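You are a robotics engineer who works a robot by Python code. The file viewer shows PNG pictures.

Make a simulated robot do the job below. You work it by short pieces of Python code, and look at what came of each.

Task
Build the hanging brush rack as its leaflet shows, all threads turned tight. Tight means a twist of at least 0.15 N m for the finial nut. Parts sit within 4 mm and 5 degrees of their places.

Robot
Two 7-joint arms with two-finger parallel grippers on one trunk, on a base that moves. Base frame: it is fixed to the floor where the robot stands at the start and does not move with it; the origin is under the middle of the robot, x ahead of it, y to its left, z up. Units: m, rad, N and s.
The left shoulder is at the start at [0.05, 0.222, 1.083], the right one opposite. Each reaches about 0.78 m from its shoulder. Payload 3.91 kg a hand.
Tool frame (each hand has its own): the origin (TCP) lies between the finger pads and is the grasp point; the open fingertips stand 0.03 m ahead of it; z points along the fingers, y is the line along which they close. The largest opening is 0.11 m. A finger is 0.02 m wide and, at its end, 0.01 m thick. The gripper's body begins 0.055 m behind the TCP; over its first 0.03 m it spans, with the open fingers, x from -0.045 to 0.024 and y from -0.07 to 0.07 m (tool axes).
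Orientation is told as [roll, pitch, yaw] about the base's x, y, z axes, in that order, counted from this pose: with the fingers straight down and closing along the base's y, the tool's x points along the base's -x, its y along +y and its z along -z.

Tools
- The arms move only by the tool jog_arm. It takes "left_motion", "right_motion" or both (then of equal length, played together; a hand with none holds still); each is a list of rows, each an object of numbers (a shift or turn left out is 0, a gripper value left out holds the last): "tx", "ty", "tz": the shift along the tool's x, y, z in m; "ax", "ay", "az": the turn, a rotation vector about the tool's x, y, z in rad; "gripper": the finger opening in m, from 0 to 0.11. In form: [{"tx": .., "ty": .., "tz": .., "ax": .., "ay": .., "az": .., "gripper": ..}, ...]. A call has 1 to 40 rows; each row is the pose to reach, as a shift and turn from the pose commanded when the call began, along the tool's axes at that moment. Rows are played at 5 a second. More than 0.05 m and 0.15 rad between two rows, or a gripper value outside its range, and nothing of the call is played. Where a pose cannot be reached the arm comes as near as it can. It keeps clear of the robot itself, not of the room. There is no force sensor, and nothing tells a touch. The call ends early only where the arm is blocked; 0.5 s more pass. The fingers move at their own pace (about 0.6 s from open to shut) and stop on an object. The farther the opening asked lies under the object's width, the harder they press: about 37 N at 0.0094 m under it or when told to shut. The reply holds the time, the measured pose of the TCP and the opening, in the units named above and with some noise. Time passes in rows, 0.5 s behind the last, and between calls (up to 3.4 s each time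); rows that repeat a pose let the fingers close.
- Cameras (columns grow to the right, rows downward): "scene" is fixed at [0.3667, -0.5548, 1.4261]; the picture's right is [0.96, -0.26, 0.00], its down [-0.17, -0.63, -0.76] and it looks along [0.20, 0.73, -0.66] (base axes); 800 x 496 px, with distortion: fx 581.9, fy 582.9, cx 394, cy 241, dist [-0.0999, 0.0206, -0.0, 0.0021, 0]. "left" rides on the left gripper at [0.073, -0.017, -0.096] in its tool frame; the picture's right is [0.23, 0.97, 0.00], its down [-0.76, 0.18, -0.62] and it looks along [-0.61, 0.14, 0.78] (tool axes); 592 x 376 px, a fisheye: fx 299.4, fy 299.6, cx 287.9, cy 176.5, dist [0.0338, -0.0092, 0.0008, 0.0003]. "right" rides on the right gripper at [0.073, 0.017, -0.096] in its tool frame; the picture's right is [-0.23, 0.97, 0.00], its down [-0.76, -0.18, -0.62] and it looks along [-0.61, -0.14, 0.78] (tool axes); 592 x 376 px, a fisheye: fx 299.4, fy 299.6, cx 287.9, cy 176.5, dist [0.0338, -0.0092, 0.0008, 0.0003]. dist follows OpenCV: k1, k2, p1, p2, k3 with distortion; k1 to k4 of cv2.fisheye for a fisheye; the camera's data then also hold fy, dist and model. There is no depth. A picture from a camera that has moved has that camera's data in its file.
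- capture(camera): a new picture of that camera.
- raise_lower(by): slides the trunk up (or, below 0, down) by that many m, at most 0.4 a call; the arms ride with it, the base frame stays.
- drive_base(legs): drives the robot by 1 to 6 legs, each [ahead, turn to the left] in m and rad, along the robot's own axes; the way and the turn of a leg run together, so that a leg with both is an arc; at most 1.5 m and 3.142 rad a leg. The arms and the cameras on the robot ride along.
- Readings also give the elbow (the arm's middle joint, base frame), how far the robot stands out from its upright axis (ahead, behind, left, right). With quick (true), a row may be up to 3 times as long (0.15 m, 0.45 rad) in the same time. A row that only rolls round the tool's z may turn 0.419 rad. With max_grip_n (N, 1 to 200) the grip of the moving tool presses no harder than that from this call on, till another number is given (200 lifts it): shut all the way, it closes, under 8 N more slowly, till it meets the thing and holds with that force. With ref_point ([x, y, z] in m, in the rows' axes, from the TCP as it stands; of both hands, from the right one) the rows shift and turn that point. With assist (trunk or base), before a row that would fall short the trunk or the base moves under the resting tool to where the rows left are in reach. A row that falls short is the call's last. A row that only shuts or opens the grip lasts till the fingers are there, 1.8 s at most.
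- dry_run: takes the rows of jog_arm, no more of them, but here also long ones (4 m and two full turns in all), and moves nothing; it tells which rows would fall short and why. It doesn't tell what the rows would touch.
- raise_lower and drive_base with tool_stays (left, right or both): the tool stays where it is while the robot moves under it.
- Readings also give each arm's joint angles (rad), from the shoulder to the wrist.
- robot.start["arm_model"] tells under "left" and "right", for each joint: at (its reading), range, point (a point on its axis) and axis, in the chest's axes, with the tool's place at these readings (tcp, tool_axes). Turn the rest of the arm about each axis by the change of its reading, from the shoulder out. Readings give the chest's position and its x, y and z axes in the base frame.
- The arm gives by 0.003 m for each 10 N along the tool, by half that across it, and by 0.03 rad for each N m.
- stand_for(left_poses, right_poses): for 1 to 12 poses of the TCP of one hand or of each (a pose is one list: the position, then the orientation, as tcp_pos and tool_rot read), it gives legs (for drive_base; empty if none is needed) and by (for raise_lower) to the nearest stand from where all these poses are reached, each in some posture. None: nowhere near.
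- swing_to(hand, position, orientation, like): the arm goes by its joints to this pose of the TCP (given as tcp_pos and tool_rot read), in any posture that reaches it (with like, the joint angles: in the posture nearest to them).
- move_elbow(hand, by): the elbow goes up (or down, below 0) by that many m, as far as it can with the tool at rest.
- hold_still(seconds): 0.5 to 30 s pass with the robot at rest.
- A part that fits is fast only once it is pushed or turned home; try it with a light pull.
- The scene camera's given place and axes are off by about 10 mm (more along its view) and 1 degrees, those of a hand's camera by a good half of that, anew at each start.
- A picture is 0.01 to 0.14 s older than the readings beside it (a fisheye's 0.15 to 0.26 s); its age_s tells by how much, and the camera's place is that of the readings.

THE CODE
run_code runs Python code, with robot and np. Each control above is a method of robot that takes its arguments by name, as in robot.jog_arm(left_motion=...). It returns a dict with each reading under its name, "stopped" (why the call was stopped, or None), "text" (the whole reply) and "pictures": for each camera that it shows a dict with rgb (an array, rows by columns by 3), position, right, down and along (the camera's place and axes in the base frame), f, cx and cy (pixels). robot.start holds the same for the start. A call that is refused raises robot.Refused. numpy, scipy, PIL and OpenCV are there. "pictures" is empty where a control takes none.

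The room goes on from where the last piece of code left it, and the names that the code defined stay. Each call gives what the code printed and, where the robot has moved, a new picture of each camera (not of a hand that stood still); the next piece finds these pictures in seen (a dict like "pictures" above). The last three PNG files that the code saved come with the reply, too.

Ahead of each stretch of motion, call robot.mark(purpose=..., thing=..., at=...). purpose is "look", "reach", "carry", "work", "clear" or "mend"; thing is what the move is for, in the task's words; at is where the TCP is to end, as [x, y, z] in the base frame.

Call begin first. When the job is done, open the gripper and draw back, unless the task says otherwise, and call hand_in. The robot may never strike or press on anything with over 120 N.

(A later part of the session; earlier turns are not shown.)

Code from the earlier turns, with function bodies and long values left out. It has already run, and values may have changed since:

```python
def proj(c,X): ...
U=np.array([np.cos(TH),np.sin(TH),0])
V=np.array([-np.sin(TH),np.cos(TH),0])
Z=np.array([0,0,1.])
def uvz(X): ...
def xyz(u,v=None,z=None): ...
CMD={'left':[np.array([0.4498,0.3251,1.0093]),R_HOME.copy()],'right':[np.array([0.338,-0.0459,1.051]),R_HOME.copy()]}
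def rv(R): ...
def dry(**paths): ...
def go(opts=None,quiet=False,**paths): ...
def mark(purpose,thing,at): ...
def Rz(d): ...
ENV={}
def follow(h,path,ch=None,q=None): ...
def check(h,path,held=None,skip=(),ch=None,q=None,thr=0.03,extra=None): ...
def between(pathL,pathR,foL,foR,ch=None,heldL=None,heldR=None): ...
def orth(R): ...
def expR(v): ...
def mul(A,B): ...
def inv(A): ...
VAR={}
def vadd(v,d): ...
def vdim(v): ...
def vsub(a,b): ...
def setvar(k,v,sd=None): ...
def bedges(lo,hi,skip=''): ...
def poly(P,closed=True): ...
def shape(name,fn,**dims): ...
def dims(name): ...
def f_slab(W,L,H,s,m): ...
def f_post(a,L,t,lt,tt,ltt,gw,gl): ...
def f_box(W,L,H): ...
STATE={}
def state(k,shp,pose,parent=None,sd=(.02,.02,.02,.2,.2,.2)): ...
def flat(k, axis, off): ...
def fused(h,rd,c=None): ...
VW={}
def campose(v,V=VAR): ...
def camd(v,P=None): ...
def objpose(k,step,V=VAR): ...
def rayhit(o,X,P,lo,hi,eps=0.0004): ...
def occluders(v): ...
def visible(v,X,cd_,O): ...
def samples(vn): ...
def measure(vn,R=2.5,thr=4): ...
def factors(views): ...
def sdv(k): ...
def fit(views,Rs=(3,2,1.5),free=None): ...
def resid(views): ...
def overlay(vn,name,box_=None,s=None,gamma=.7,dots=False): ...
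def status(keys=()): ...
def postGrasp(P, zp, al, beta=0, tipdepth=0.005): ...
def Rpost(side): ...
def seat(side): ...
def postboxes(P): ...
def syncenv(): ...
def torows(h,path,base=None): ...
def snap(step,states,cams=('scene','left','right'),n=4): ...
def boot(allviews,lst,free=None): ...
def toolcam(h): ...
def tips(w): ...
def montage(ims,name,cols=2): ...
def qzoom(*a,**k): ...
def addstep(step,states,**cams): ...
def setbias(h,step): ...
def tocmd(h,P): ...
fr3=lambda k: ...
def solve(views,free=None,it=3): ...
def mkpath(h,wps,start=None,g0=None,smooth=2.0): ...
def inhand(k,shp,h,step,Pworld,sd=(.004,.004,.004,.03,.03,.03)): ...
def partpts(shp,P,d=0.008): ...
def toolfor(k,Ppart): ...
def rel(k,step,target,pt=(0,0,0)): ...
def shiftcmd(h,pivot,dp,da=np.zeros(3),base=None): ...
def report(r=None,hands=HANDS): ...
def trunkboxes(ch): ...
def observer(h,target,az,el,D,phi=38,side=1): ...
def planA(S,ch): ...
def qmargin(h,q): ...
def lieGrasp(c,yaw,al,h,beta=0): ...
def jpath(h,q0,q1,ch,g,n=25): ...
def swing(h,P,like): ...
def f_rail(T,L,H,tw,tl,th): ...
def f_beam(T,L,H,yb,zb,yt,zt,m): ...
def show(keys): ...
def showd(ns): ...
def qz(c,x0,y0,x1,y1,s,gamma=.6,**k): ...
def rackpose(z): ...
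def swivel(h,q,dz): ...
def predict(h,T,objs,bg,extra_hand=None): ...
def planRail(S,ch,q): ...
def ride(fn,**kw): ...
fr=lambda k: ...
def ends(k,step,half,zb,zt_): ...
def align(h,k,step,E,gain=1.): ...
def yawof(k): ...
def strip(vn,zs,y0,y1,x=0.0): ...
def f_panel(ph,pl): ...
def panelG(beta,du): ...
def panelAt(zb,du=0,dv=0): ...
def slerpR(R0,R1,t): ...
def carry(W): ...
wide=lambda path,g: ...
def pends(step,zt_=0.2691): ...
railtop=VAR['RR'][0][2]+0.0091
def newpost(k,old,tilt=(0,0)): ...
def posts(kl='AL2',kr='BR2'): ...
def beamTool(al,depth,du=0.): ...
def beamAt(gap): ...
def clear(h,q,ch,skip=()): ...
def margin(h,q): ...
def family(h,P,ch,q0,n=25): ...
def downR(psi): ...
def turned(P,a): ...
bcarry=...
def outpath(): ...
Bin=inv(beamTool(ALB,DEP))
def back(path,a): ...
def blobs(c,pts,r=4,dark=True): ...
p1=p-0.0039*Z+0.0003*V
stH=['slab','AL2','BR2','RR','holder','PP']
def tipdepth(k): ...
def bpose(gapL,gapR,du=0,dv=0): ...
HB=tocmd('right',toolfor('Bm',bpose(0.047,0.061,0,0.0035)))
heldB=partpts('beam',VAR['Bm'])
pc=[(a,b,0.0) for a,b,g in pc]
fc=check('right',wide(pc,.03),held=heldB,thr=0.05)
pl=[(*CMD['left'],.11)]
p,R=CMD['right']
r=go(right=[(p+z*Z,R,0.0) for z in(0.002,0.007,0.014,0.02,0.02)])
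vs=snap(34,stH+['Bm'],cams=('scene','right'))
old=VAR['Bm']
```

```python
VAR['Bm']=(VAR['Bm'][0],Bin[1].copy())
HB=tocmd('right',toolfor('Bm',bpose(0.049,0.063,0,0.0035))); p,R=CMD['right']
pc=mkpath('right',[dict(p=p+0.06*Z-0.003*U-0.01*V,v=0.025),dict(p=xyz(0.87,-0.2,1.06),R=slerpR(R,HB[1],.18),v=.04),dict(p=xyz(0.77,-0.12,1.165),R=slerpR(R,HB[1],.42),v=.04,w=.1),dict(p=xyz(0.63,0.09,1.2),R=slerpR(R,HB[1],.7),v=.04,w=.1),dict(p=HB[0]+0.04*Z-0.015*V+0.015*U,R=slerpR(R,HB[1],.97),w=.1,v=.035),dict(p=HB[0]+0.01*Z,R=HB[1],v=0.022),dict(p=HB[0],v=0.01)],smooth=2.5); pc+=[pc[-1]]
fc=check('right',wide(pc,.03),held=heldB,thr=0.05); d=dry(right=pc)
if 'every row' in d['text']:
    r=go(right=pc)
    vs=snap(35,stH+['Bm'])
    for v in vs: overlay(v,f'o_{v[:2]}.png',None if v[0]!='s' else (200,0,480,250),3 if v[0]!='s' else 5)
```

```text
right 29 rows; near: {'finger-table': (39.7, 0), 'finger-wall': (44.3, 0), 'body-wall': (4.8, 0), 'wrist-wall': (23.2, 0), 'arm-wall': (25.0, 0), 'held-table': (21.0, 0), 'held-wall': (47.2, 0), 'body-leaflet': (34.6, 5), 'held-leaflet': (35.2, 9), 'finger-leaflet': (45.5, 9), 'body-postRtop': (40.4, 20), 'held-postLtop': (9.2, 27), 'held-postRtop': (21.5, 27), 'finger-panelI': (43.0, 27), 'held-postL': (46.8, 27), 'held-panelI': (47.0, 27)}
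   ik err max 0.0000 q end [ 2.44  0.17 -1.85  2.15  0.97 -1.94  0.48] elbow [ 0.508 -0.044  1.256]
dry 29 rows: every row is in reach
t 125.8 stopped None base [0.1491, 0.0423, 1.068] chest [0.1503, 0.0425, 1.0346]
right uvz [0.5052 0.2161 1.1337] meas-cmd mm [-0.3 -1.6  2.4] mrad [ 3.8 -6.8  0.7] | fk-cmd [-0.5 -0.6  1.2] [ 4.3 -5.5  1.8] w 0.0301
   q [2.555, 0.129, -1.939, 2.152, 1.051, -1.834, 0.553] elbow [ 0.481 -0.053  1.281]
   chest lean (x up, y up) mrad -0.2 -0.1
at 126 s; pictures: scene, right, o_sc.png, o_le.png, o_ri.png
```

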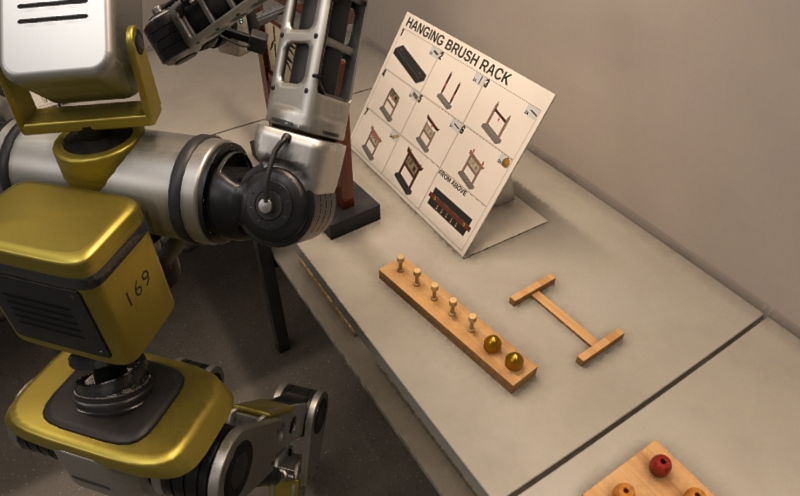

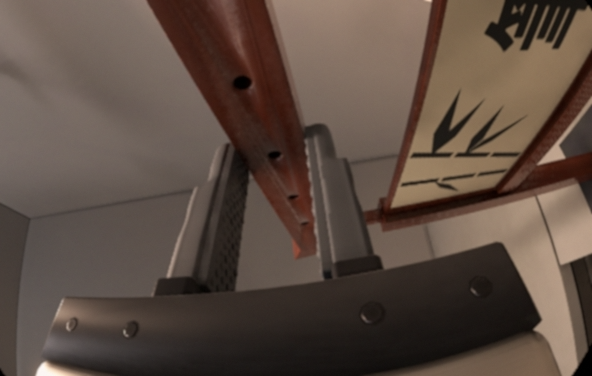

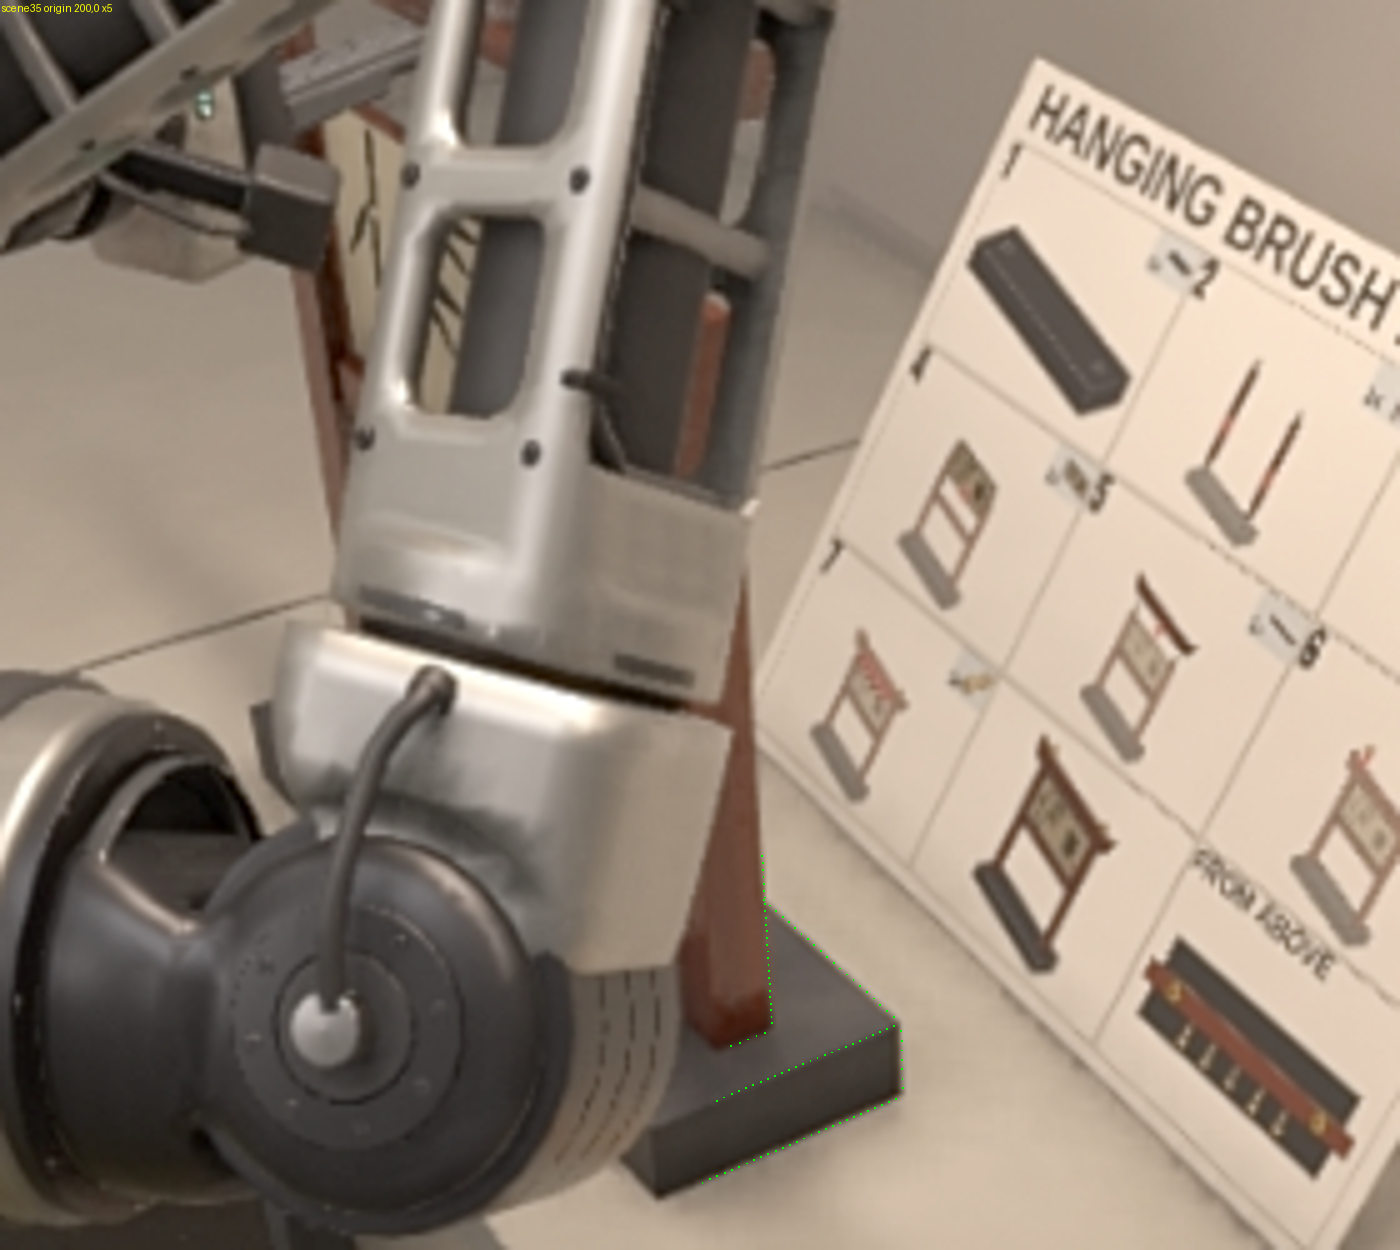

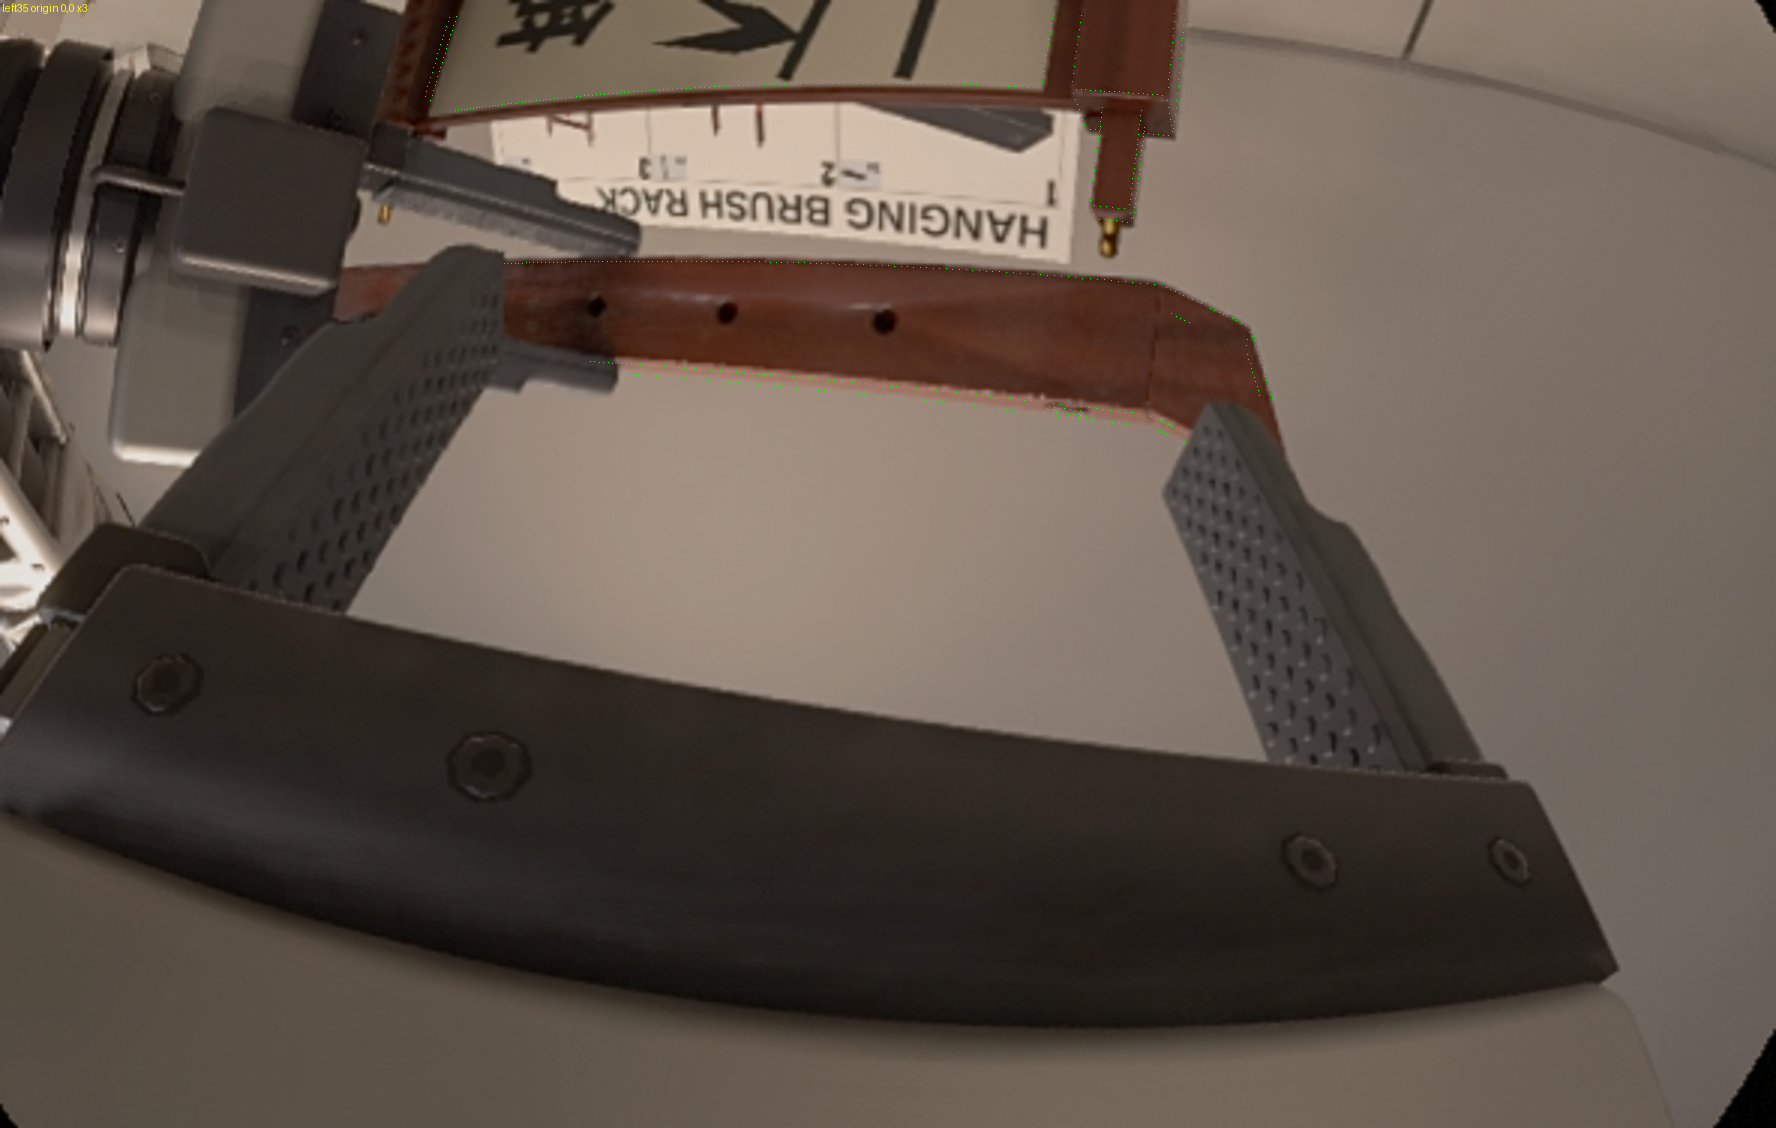

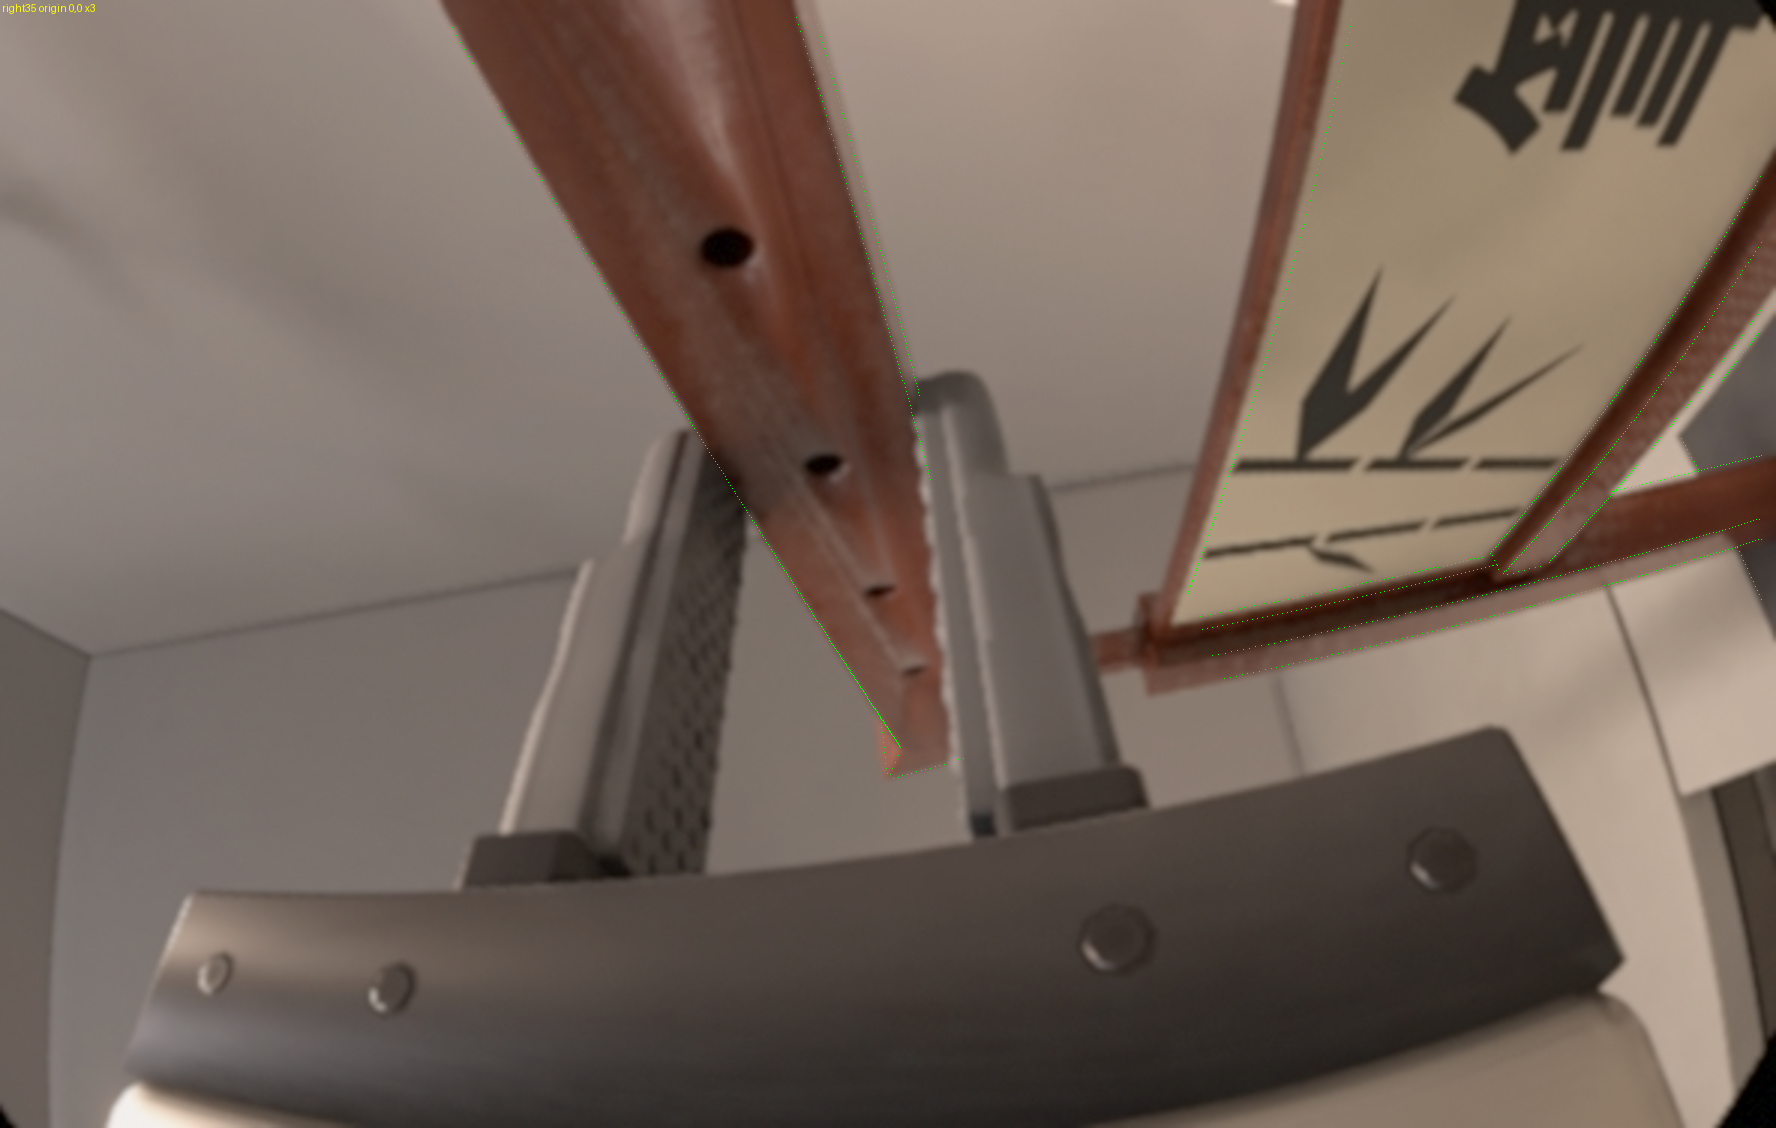

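```python
_factors0=factors
def factors(views):
    F=_factors0(views)
    for vn in views:
        v=VW[vn]; ck=['m_scene'] if v['cam']=='scene' else[f"t_{v['cam']}_{v['step']}",'m_'+v['cam']]
        for (k,j),(X,uv,sg) in v.get('opts',{}).items():
            par=STATE[k][1]; keys=list(dict.fromkeys(ck+[k]+([f"t_{par}_{v['step']}"] if par else [])))
            def f(*a,keys=keys,v=v,k=k,uv=uv,X=X):
                V=dict(zip(keys,a)); P=objpose(k,v['step'],V); return proj(camd(v,campose(v,V)),P[0]+P[1]@X)[0]-uv
            F.append((keys,f,np.full(2,sg),1.,(vn,k,j)))
    return F
PITCH=0.04493
def holeL(j): return np.array([-0.01246,j*PITCH,0.0])
def addholes(vn,k,js,r=5,sg=.3):
    v=VW[vn]; c=camd(vn); P=objpose(k,v['step']); v.setdefault('opts',{})
    for j in js:
        X=P[0]+P[1]@holeL(j); uv=proj(c,X)[0]; rr=int(np.clip(0.0026*300/np.linalg.norm(X-c['position'])+3,4,14)); b=blobs(c,[uv],rr)[0]; v['opts'][(k,j)]=(holeL(j),b,sg); print(vn,j,(b-uv).round(2),end='; ')
    print()
VW['scene35']['masks']=[[(0,0),(372,0),(352,120),(340,200),(330,260),(300,300),(0,496)]]; VW['scene35']['only']=['holder']
VW['left35']['masks']=[[(0,0),(136,0),(128,38),(215,70),(215,86),(165,84),(0,200)],[(160,108),(208,118),(208,133),(160,133)]]
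addholes('left35','Bm',[0,1,2]); addholes('right35','Bm',[-1,0])
fit(vs,(4,3,2,1.5),free=lambda k:k in('t_right_35','t_left_35','Bm'))
resid(vs)
def bends(step,k='Bm',kl='AL2',kr='BR2',zt_=0.2971):
    out=[]
    for pk,sg in((kr,-1),(kl,1)):
        Pp=VAR[pk]; out.append(rel(k,step,(Pp[0]+Pp[1]@np.array([0,0,zt_]),VAR['slab'][1]),(0,sg*0.13478,-0.0149)))
    return out
E=bends(35); setbias('right',35); print('tip depths',np.round(tipdepth('Bm'),1),rv(VAR['Bm'][1]@Bin[1].T)*1e3)
overlay('left35','o1.png',(100,0,460,170),5); overlay('right35','o2.png',None,3)
```

```text
left35 0 [-1.09 -1.09]; left35 1 [-0.04 -0.58]; left35 2 [-0.22 -0.62]; 
right35 -1 [0.21 1.16]; right35 0 [-0.32  1.24]; 
('scene35', 'holder') 393 med 0.07; ('left35', 'AL2') 105 med 0.37; ('left35', 'PP') 152 med 0.14; ('left35', 'Bm') 308 med 0.21; ('right35', 'slab') 63 med 0.09; ('right35', 'AL2') 308 med 0.16; ('right35', 'RR') 215 med 0.65; ('right35', 'PP') 362 med 0.27; ('right35', 'Bm') 436 med 0.17; 
Bm (0, -0.13478, -0.0149) offset mm [-4.16  0.94 31.47] sd [0.46 0.13 0.21] turn mrad [-45.4   9.9 -10. ]
Bm (0, 0.13478, -0.0149) offset mm [-1.51 -4.72 19.36] sd [0.24 0.13 0.13] turn mrad [-45.4   9.9 -10. ]
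right true-cmd mm [ 0.1 -1.5  0.2] tool-axes mrad [9.6 0.  1. ]
tip depths [8.5 8.2 1.  0.7] [-8.3973  4.1131  5.5446]
at 126 s; pictures: o1.png, o2.png
```

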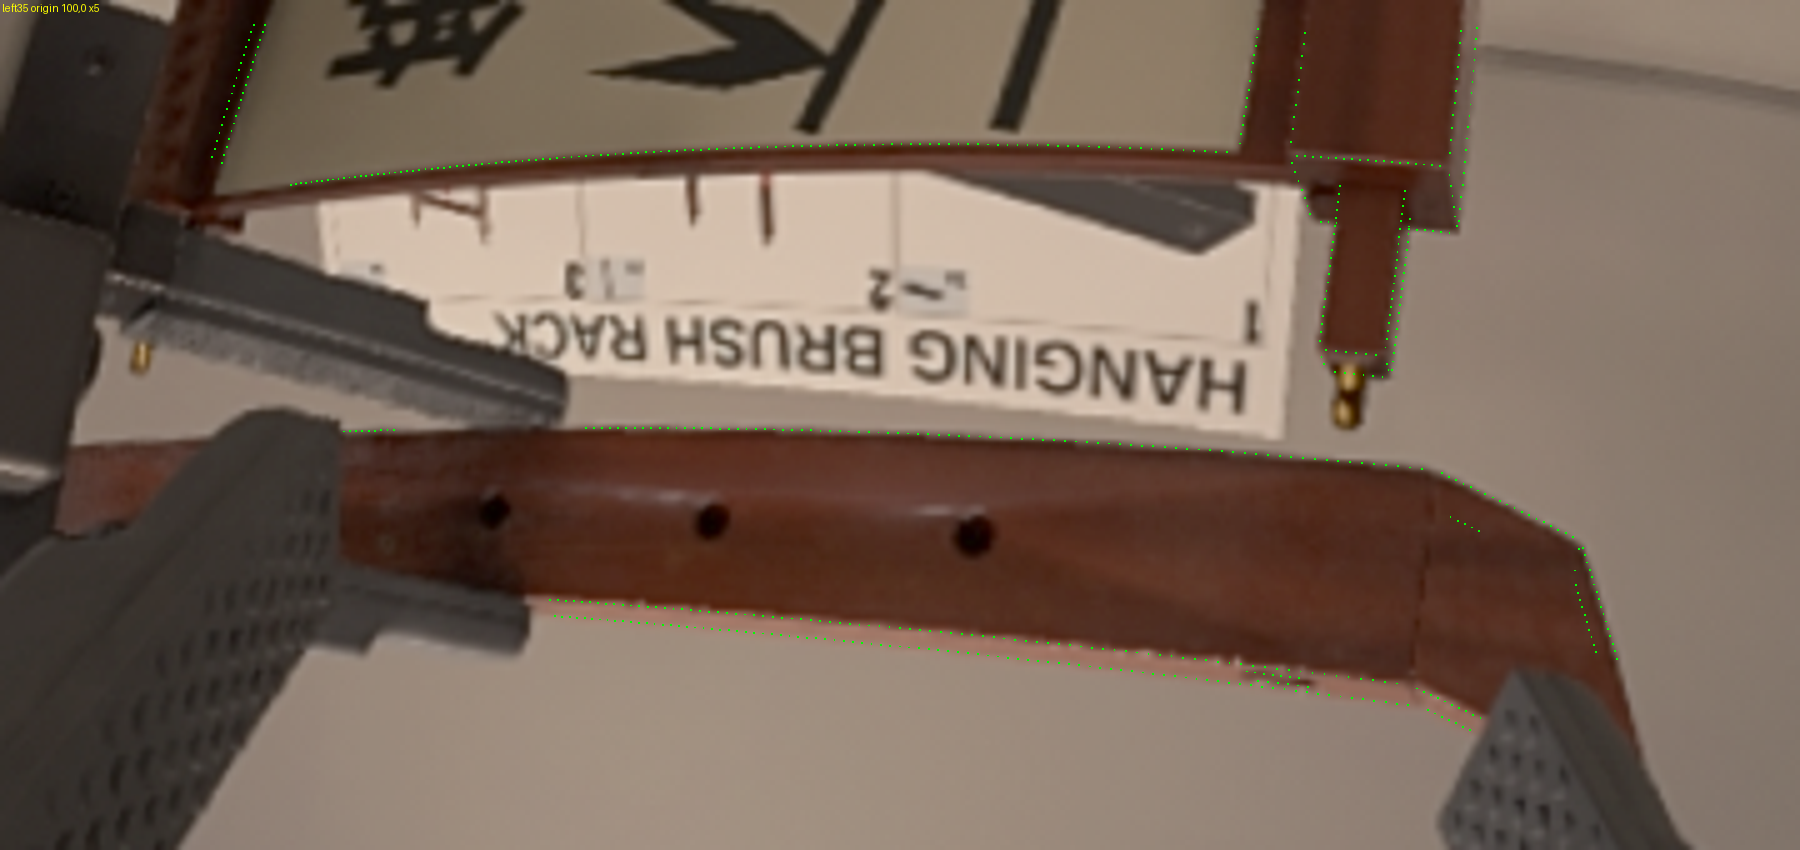

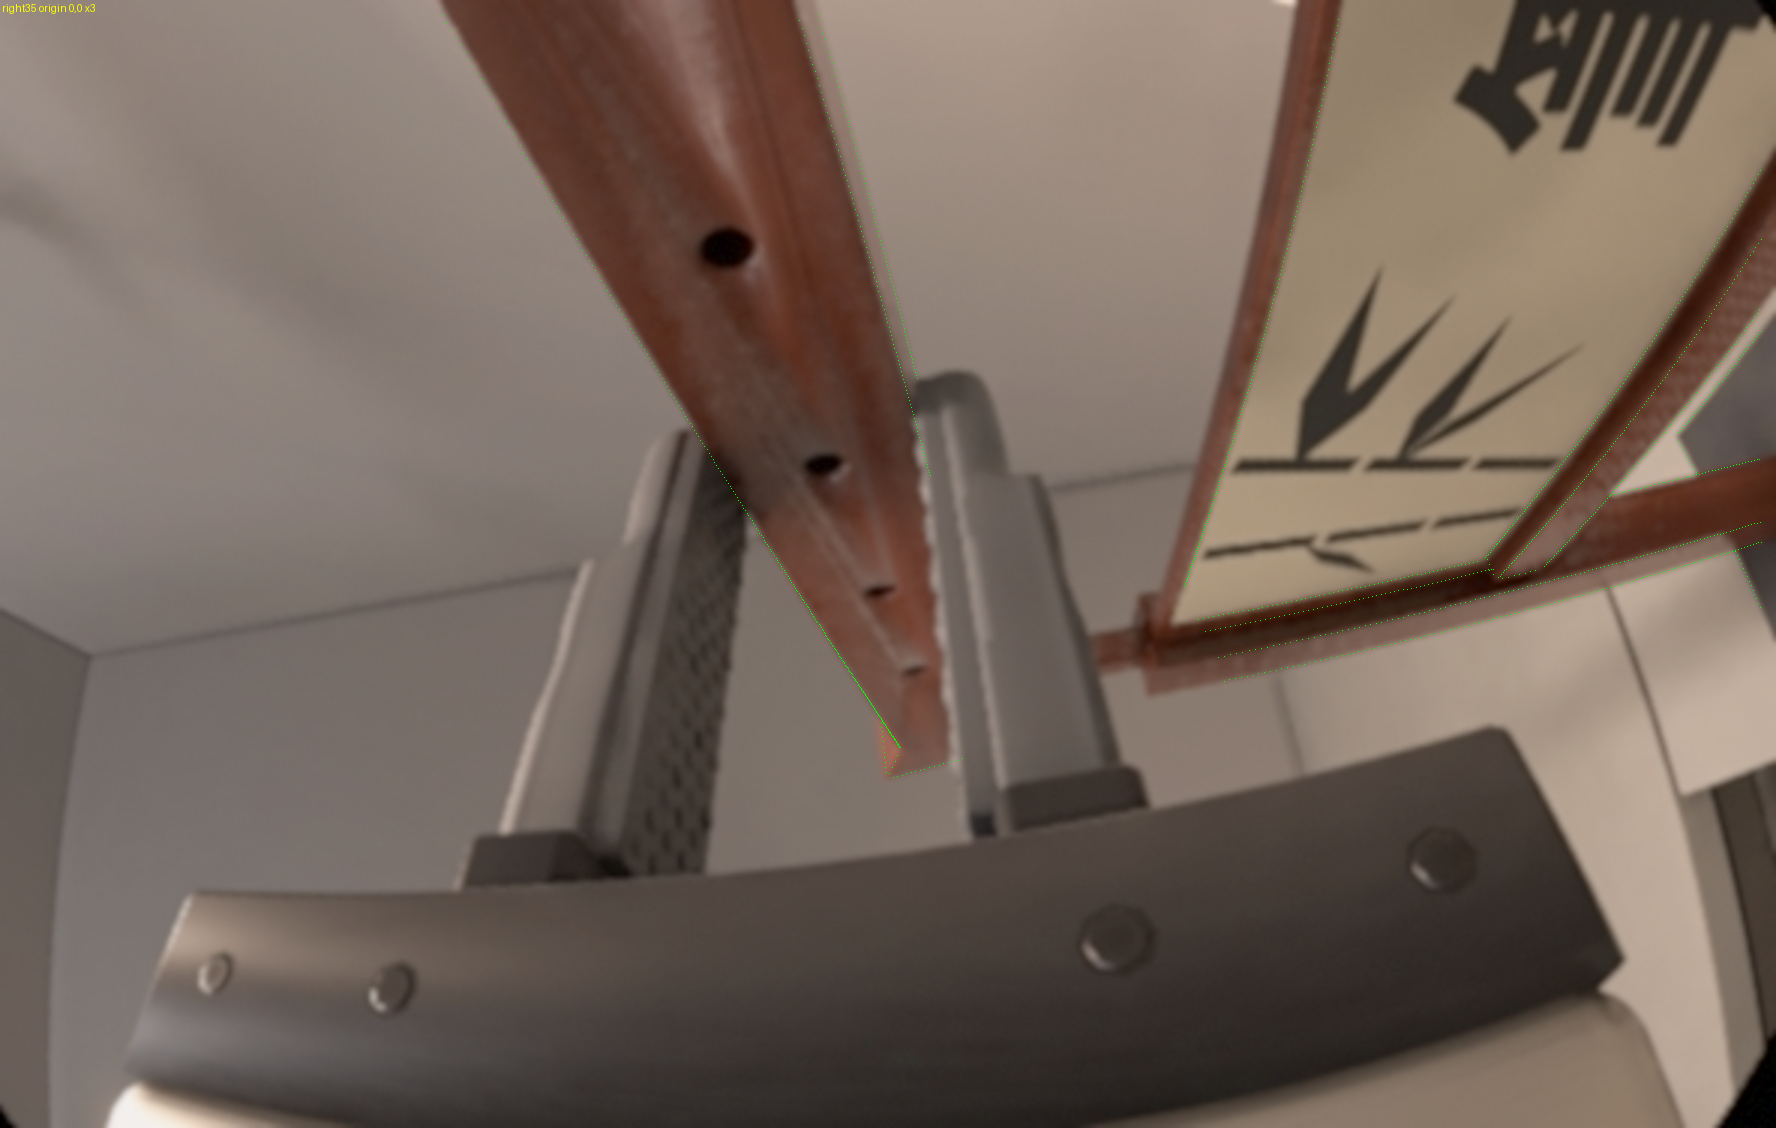

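```python
state('RR2','rail',VAR['RR'],sd=(.001,.002,.003,.01,.01,.005))
allv=['scene30','left30','right30','scene31','left31','right31','right32','right29','left29','scene34','right34','left35','right35','scene35']
for v in allv: VW[v]['states']=[('RR2' if s=='RR' else s) for s in VW[v]['states']]
addholes('right31','BM0',[-2,-1]); addholes('right32','BM0',[-1]); addholes('right34','Bm',[-1])
stH=['slab','AL2','BR2','RR2','holder','PP']
fr=lambda k:k in('PP','AL2','BR2','RR2','Bm','BM0','d_beam') or (k[:2]=='t_' and int(k.split('_')[2])>=29)
fit(allv,(2.5,1.5,1.5),free=fr)
resid(['left35','right35','right29','scene30']); showd(['beam']); posts(); show(['RR','RR2']); rel('PP',31,panelAt(railtop))
E=bends(35); setbias('right',35); print('tip depths',np.round(tipdepth('Bm'),1),rv(VAR['Bm'][1]@Bin[1].T)*1e3)
```

```text
right31 -2 [0.69 0.16]; right31 -1 [0.79 0.05]; 
right32 -1 [1.41 1.07]; 
right34 -1 [ 1.48 -0.56]; 
('left35', 'AL2') 105 med 0.33; ('left35', 'PP') 152 med 0.13; ('left35', 'Bm') 309 med 0.19; ('right35', 'slab') 63 med 0.11; ('right35', 'AL2') 308 med 0.15; ('right35', 'RR2') 223 med 0.26; ('right35', 'PP') 363 med 0.10; ('right35', 'Bm') 444 med 0.13; ('right29', 'slab') 251 med 0.14; ('right29', 'AL2') 262 med 0.11; ('right29', 'RR2') 213 med 0.37; ('right29', 'PP') 329 med 0.11; ('scene30', 'slab') 171 med 0.09; ('scene30', 'AL2') 235 med 0.13; ('scene30', 'BR2') 320 med 0.15; ('scene30', 'RR2') 107 med 0.12; ('scene30', 'BM0') 270 med 0.11; ('scene30', 'PP') 103 med 0.09; 
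beam {'T': 24.99, 'L': 311.41, 'H': 29.51, 'yb': 175.3, 'zb': -6.7, 'yt': 189.23, 'zt': 26.41, 'm': 10.05} [0.12 0.82 0.08 0.27 0.22 0.21 0.18 0.24]
BR2 foot off [0.1 0.2 0.2] tenon top off [ 0.3 -0.6  0.2] tilt [  2.8   0.3 -15.2] [0.16 0.26 0.14 1.29 0.73 6.24]
AL2 foot off [0.  0.2 0.2] tenon top off [0.2 4.6 0.1] tilt [-14.6   0.5  -3. ] [0.11 0.25 0.13 1.17 0.64 3.28]
top spacing 274.7906679798067
RR [0.5436 0.2233 0.9442] yaw -0.13 None
RR2 [0.5445 0.2238 0.9431] yaw 0.01 [0.3  0.82 0.31 3.98 6.31 2.73]
PP (0, 0, 0) offset mm [-0.05 -0.78  0.58] sd [0.14 0.25 0.14] turn mrad [2.2 1.1 1.8]
Bm (0, -0.13478, -0.0149) offset mm [-4.13  1.17 31.33] sd [0.45 0.29 0.26] turn mrad [-44.6   9.   -8.9]
Bm (0, 0.13478, -0.0149) offset mm [-1.74 -4.35 19.32] sd [0.24 0.29 0.18] turn mrad [-44.6   9.   -8.9]
right true-cmd mm [ 0.2 -1.   0.2] tool-axes mrad [9.5 0.1 0.1]
tip depths [8.6 8.3 1.  0.7] [-7.2895  2.9316  6.9311]
at 126 s; pictures: none, as the robot has not moved
```

```python
def bmove(step,E,side,target,turn):
    """command that brings the hole `side` (0 right, 1 left) to offset `target` (uvz) and the beam to `turn` (uvz rad)"""
    P=objpose('Bm',step); piv_=P[0]+P[1]@np.array([0,(2*side-1)*0.13478,-0.0149]); e,a=E[side]
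    return shiftcmd('right',piv_,xyz(np.array(target,float))-e,xyz(np.array(turn,float))-a)
C=bmove(35,E,1,(0,0,0.004),(-0.050,0,0)); p,R=CMD['right']
mid=C[0].copy(); mid[2]=p[2]-0.005
path=mkpath('right',[dict(p=mid,R=C[1],n=2),dict(p=C[0],v=0.005)],smooth=1); path+=[path[-1]]
r=go(right=path)
def bsnap(step,lmask,jl=(1,2),free=()):
    vs=snap(step,stH+['Bm']); VW[f'scene{step}']['masks']=VW['scene35']['masks']; VW[f'scene{step}']['only']=['holder']; VW[f'left{step}']['masks']=lmask
    VAR[f't_left_{step}']=VAR['t_left_35']
    addholes(f'right{step}','Bm',[-1,0]); fit(vs,(4,3),free=lambda k:k in(f't_right_{step}',)+tuple(free))
    addholes(f'left{step}','Bm',jl); fit(vs,(2,1.5),free=lambda k:k in(f't_right_{step}',f't_left_{step}')+tuple(free)); resid(vs); setbias('right',step)
    overlay(f'left{step}','o1.png',(100,0,460,170),5); overlay(f'right{step}','o2.png',(200,100,592,300),4); return vs
vs=bsnap(36,[[(0,0),(150,0),(150,28),(220,50),(220,72),(165,84),(0,200)],[(160,92),(212,100),(212,120),(160,120)]])
E=bends(36)
```

```text
t 127.3 stopped None base [0.1491, 0.0423, 1.068] chest [0.1504, 0.0424, 1.034]
right uvz [0.5085 0.2209 1.1185] meas-cmd mm [ 0.2 -1.   2.1] mrad [ 2.2 -1.6  2.9] | fk-cmd [-0.4 -1.1  1.2] [ 3.1 -0.7  2. ] w 0.0301
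   q [2.59, 0.084, -2.012, 2.162, 1.065, -1.772, 0.62] elbow [ 0.469 -0.046  1.282]
   chest lean (x up, y up) mrad -0.2 0.1
right36 -1 [-0.56  0.45]; right36 0 [-0.97  0.38]; 
left36 1 [0.04 1.04]; left36 2 [-0.11  0.63]; 
('scene36', 'holder') 394 med 0.07; ('left36', 'AL2') 92 med 0.26; ('left36', 'PP') 96 med 0.10; ('left36', 'Bm') 367 med 0.21; ('right36', 'slab') 80 med 0.10; ('right36', 'AL2') 318 med 0.14; ('right36', 'RR2') 244 med 0.25; ('right36', 'PP') 332 med 0.07; ('right36', 'Bm') 443 med 0.13; 
right true-cmd mm [0.6 0.  0.4] tool-axes mrad [ 5.4 -1.9  1.2]
Bm (0, -0.13478, -0.0149) offset mm [ 0.55  6.66 17.63] sd [0.25 0.11 0.15] turn mrad [-50.5   4.1   1.6]
Bm (0, 0.13478, -0.0149) offset mm [0.13 1.08 4.04] sd [0.13 0.11 0.09] turn mrad [-50.5   4.1   1.6]
at 127 s; pictures: scene, right, o1.png, o2.png
```

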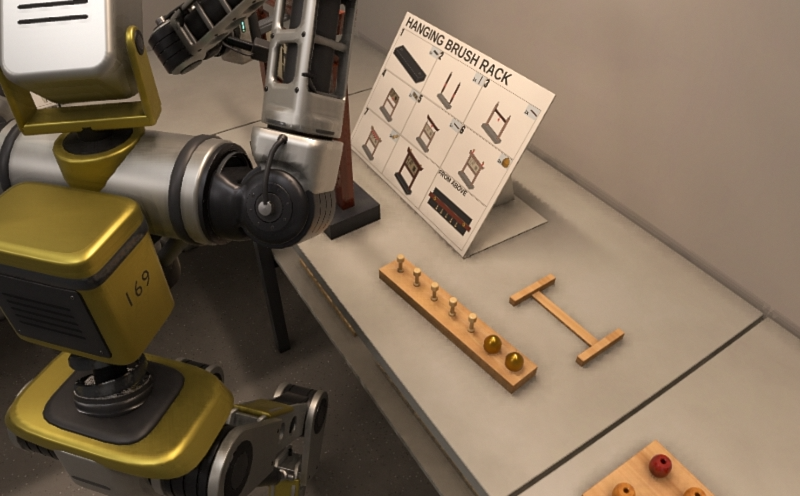

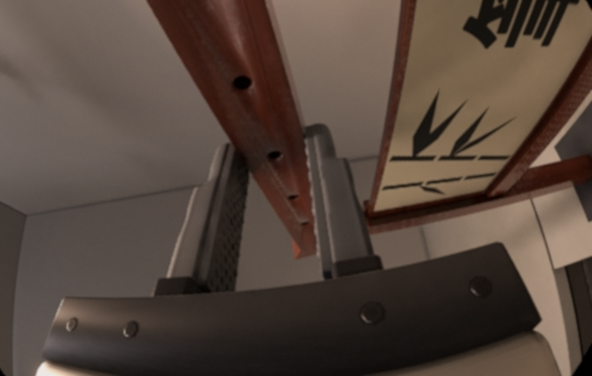

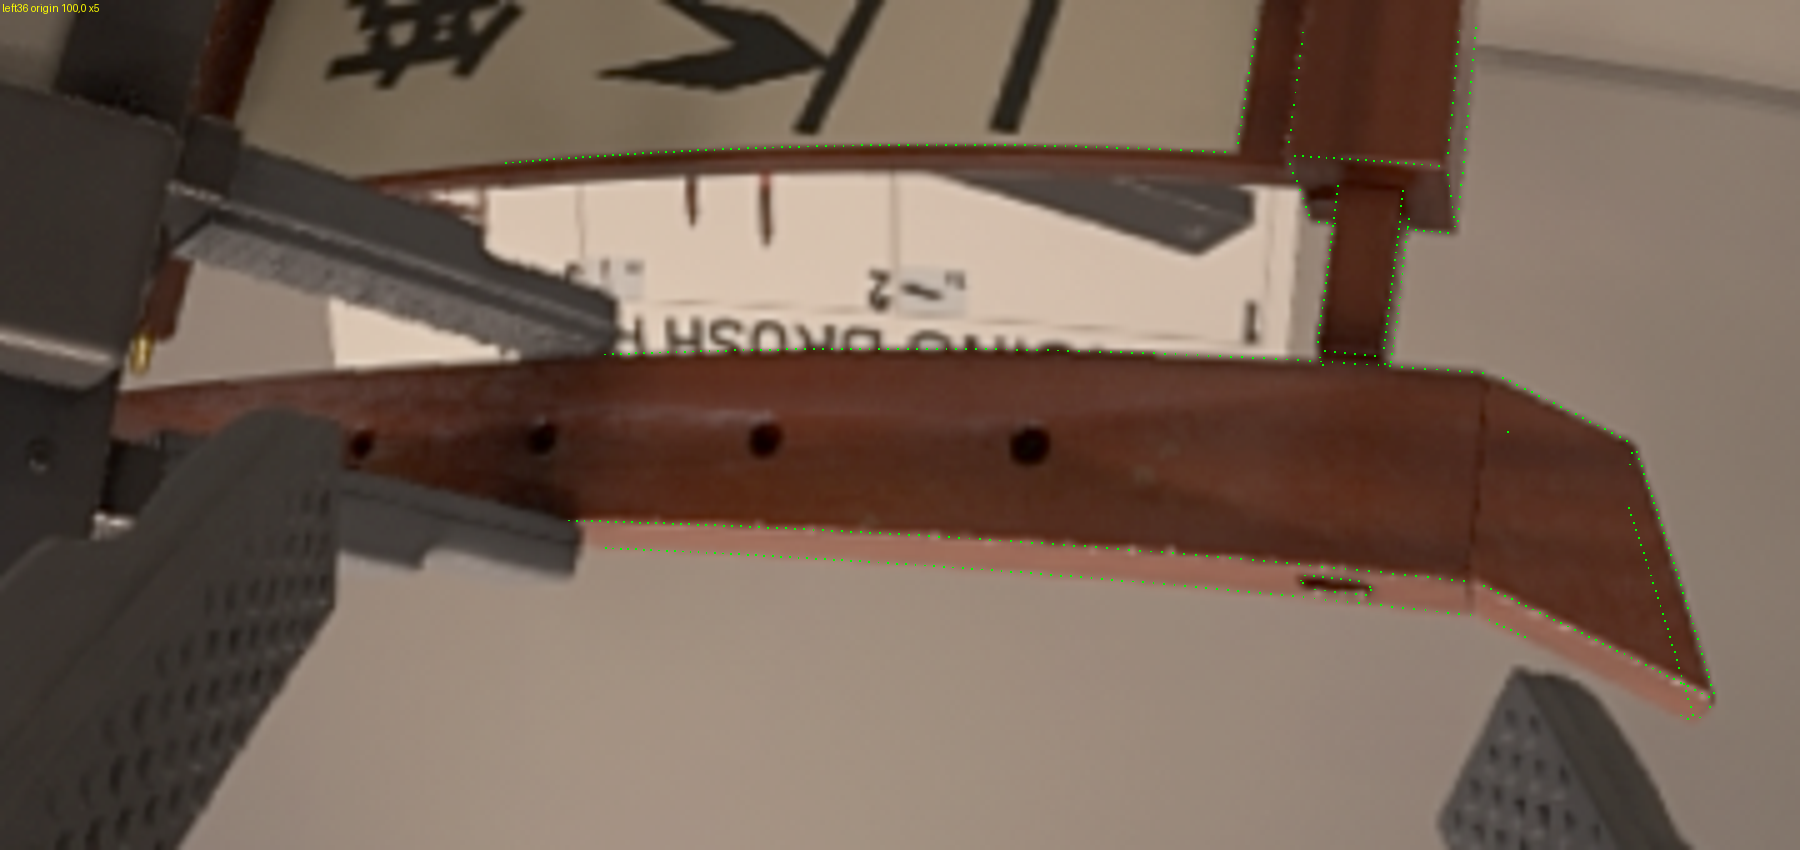

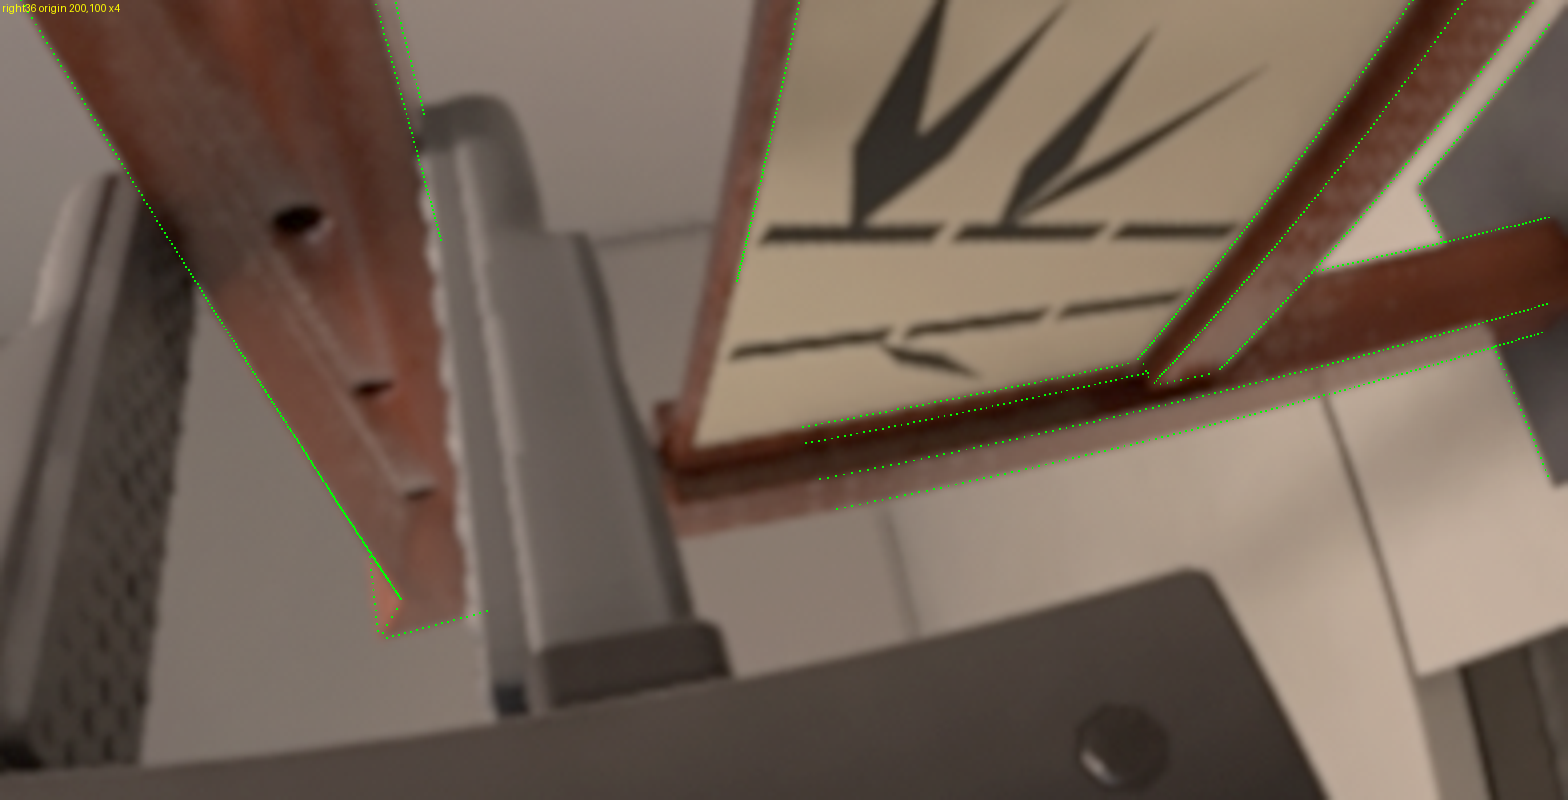

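```python
C=bmove(36,E,1,(0,-0.0003,-0.0035),(-0.054,0.002,0)); p,R=CMD['right']
mid=C[0].copy(); mid[2]=p[2]-0.002
path=mkpath('right',[dict(p=mid,R=C[1],n=1.2),dict(p=C[0],v=0.003)],smooth=.8); path+=[path[-1]]
r=go(right=path)
newpost('AL3','AL2'); stH=['slab','AL3','BR2','RR2','holder','PP']
vs=bsnap(37,[[(0,0),(150,0),(150,20),(225,42),(225,66),(165,84),(0,200)],[(160,88),(218,95),(218,114),(160,114)]],free=('AL3',))
E=bends(37,kl='AL3'); posts('AL3');
```

```text
t 128.4 stopped None base [0.1491, 0.0423, 1.068] chest [0.1503, 0.0424, 1.0341]
right uvz [0.5075 0.219  1.1109] meas-cmd mm [-0.4 -1.6  1.6] mrad [-0.6 -5.3  1.8] | fk-cmd [-0.3 -0.8  1.8] [ 2.3 -4.   3. ] w 0.0301
   q [2.58, 0.073, -2.021, 2.173, 1.059, -1.782, 0.639] elbow [ 0.468 -0.047  1.282]
   chest lean (x up, y up) mrad -0.1 0.0
right37 -1 [-0.54  0.47]; right37 0 [-0.82  0.13]; 
left37 1 [-0.13  0.6 ]; left37 2 [-0.18  0.38]; 
('scene37', 'holder') 396 med 0.08; ('left37', 'AL3') 91 med 0.32; ('left37', 'PP') 92 med 0.18; ('left37', 'Bm') 392 med 0.23; ('right37', 'slab') 87 med 0.15; ('right37', 'AL3') 314 med 0.16; ('right37', 'RR2') 258 med 0.19; ('right37', 'PP') 316 med 0.11; ('right37', 'Bm') 442 med 0.12; 
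right true-cmd mm [ 0.3 -0.   1.7] tool-axes mrad [ 6.4 -2.9 -0.4]
Bm (0, -0.13478, -0.0149) offset mm [-0.23  5.32 12.47] sd [0.25 0.17 0.15] turn mrad [-55.1   0.5   1. ]
Bm (0, 0.13478, -0.0149) offset mm [-0.58 -0.21 -2.75] sd [0.15 0.16 0.11] turn mrad [-55.1   0.5   1. ]
BR2 foot off [0.1 0.2 0.2] tenon top off [ 0.3 -0.6  0.2] tilt [  2.8   0.3 -15.2] None
AL3 foot off [0.  0.4 0.6] tenon top off [0.4 4.5 0.5] tilt [-13.7   0.7  -3.3] [0.18 0.27 0.17 1.16 1.23 5.22]
top spacing 274.67730708437153
at 128 s; pictures: scene, right, o1.png, o2.png
```

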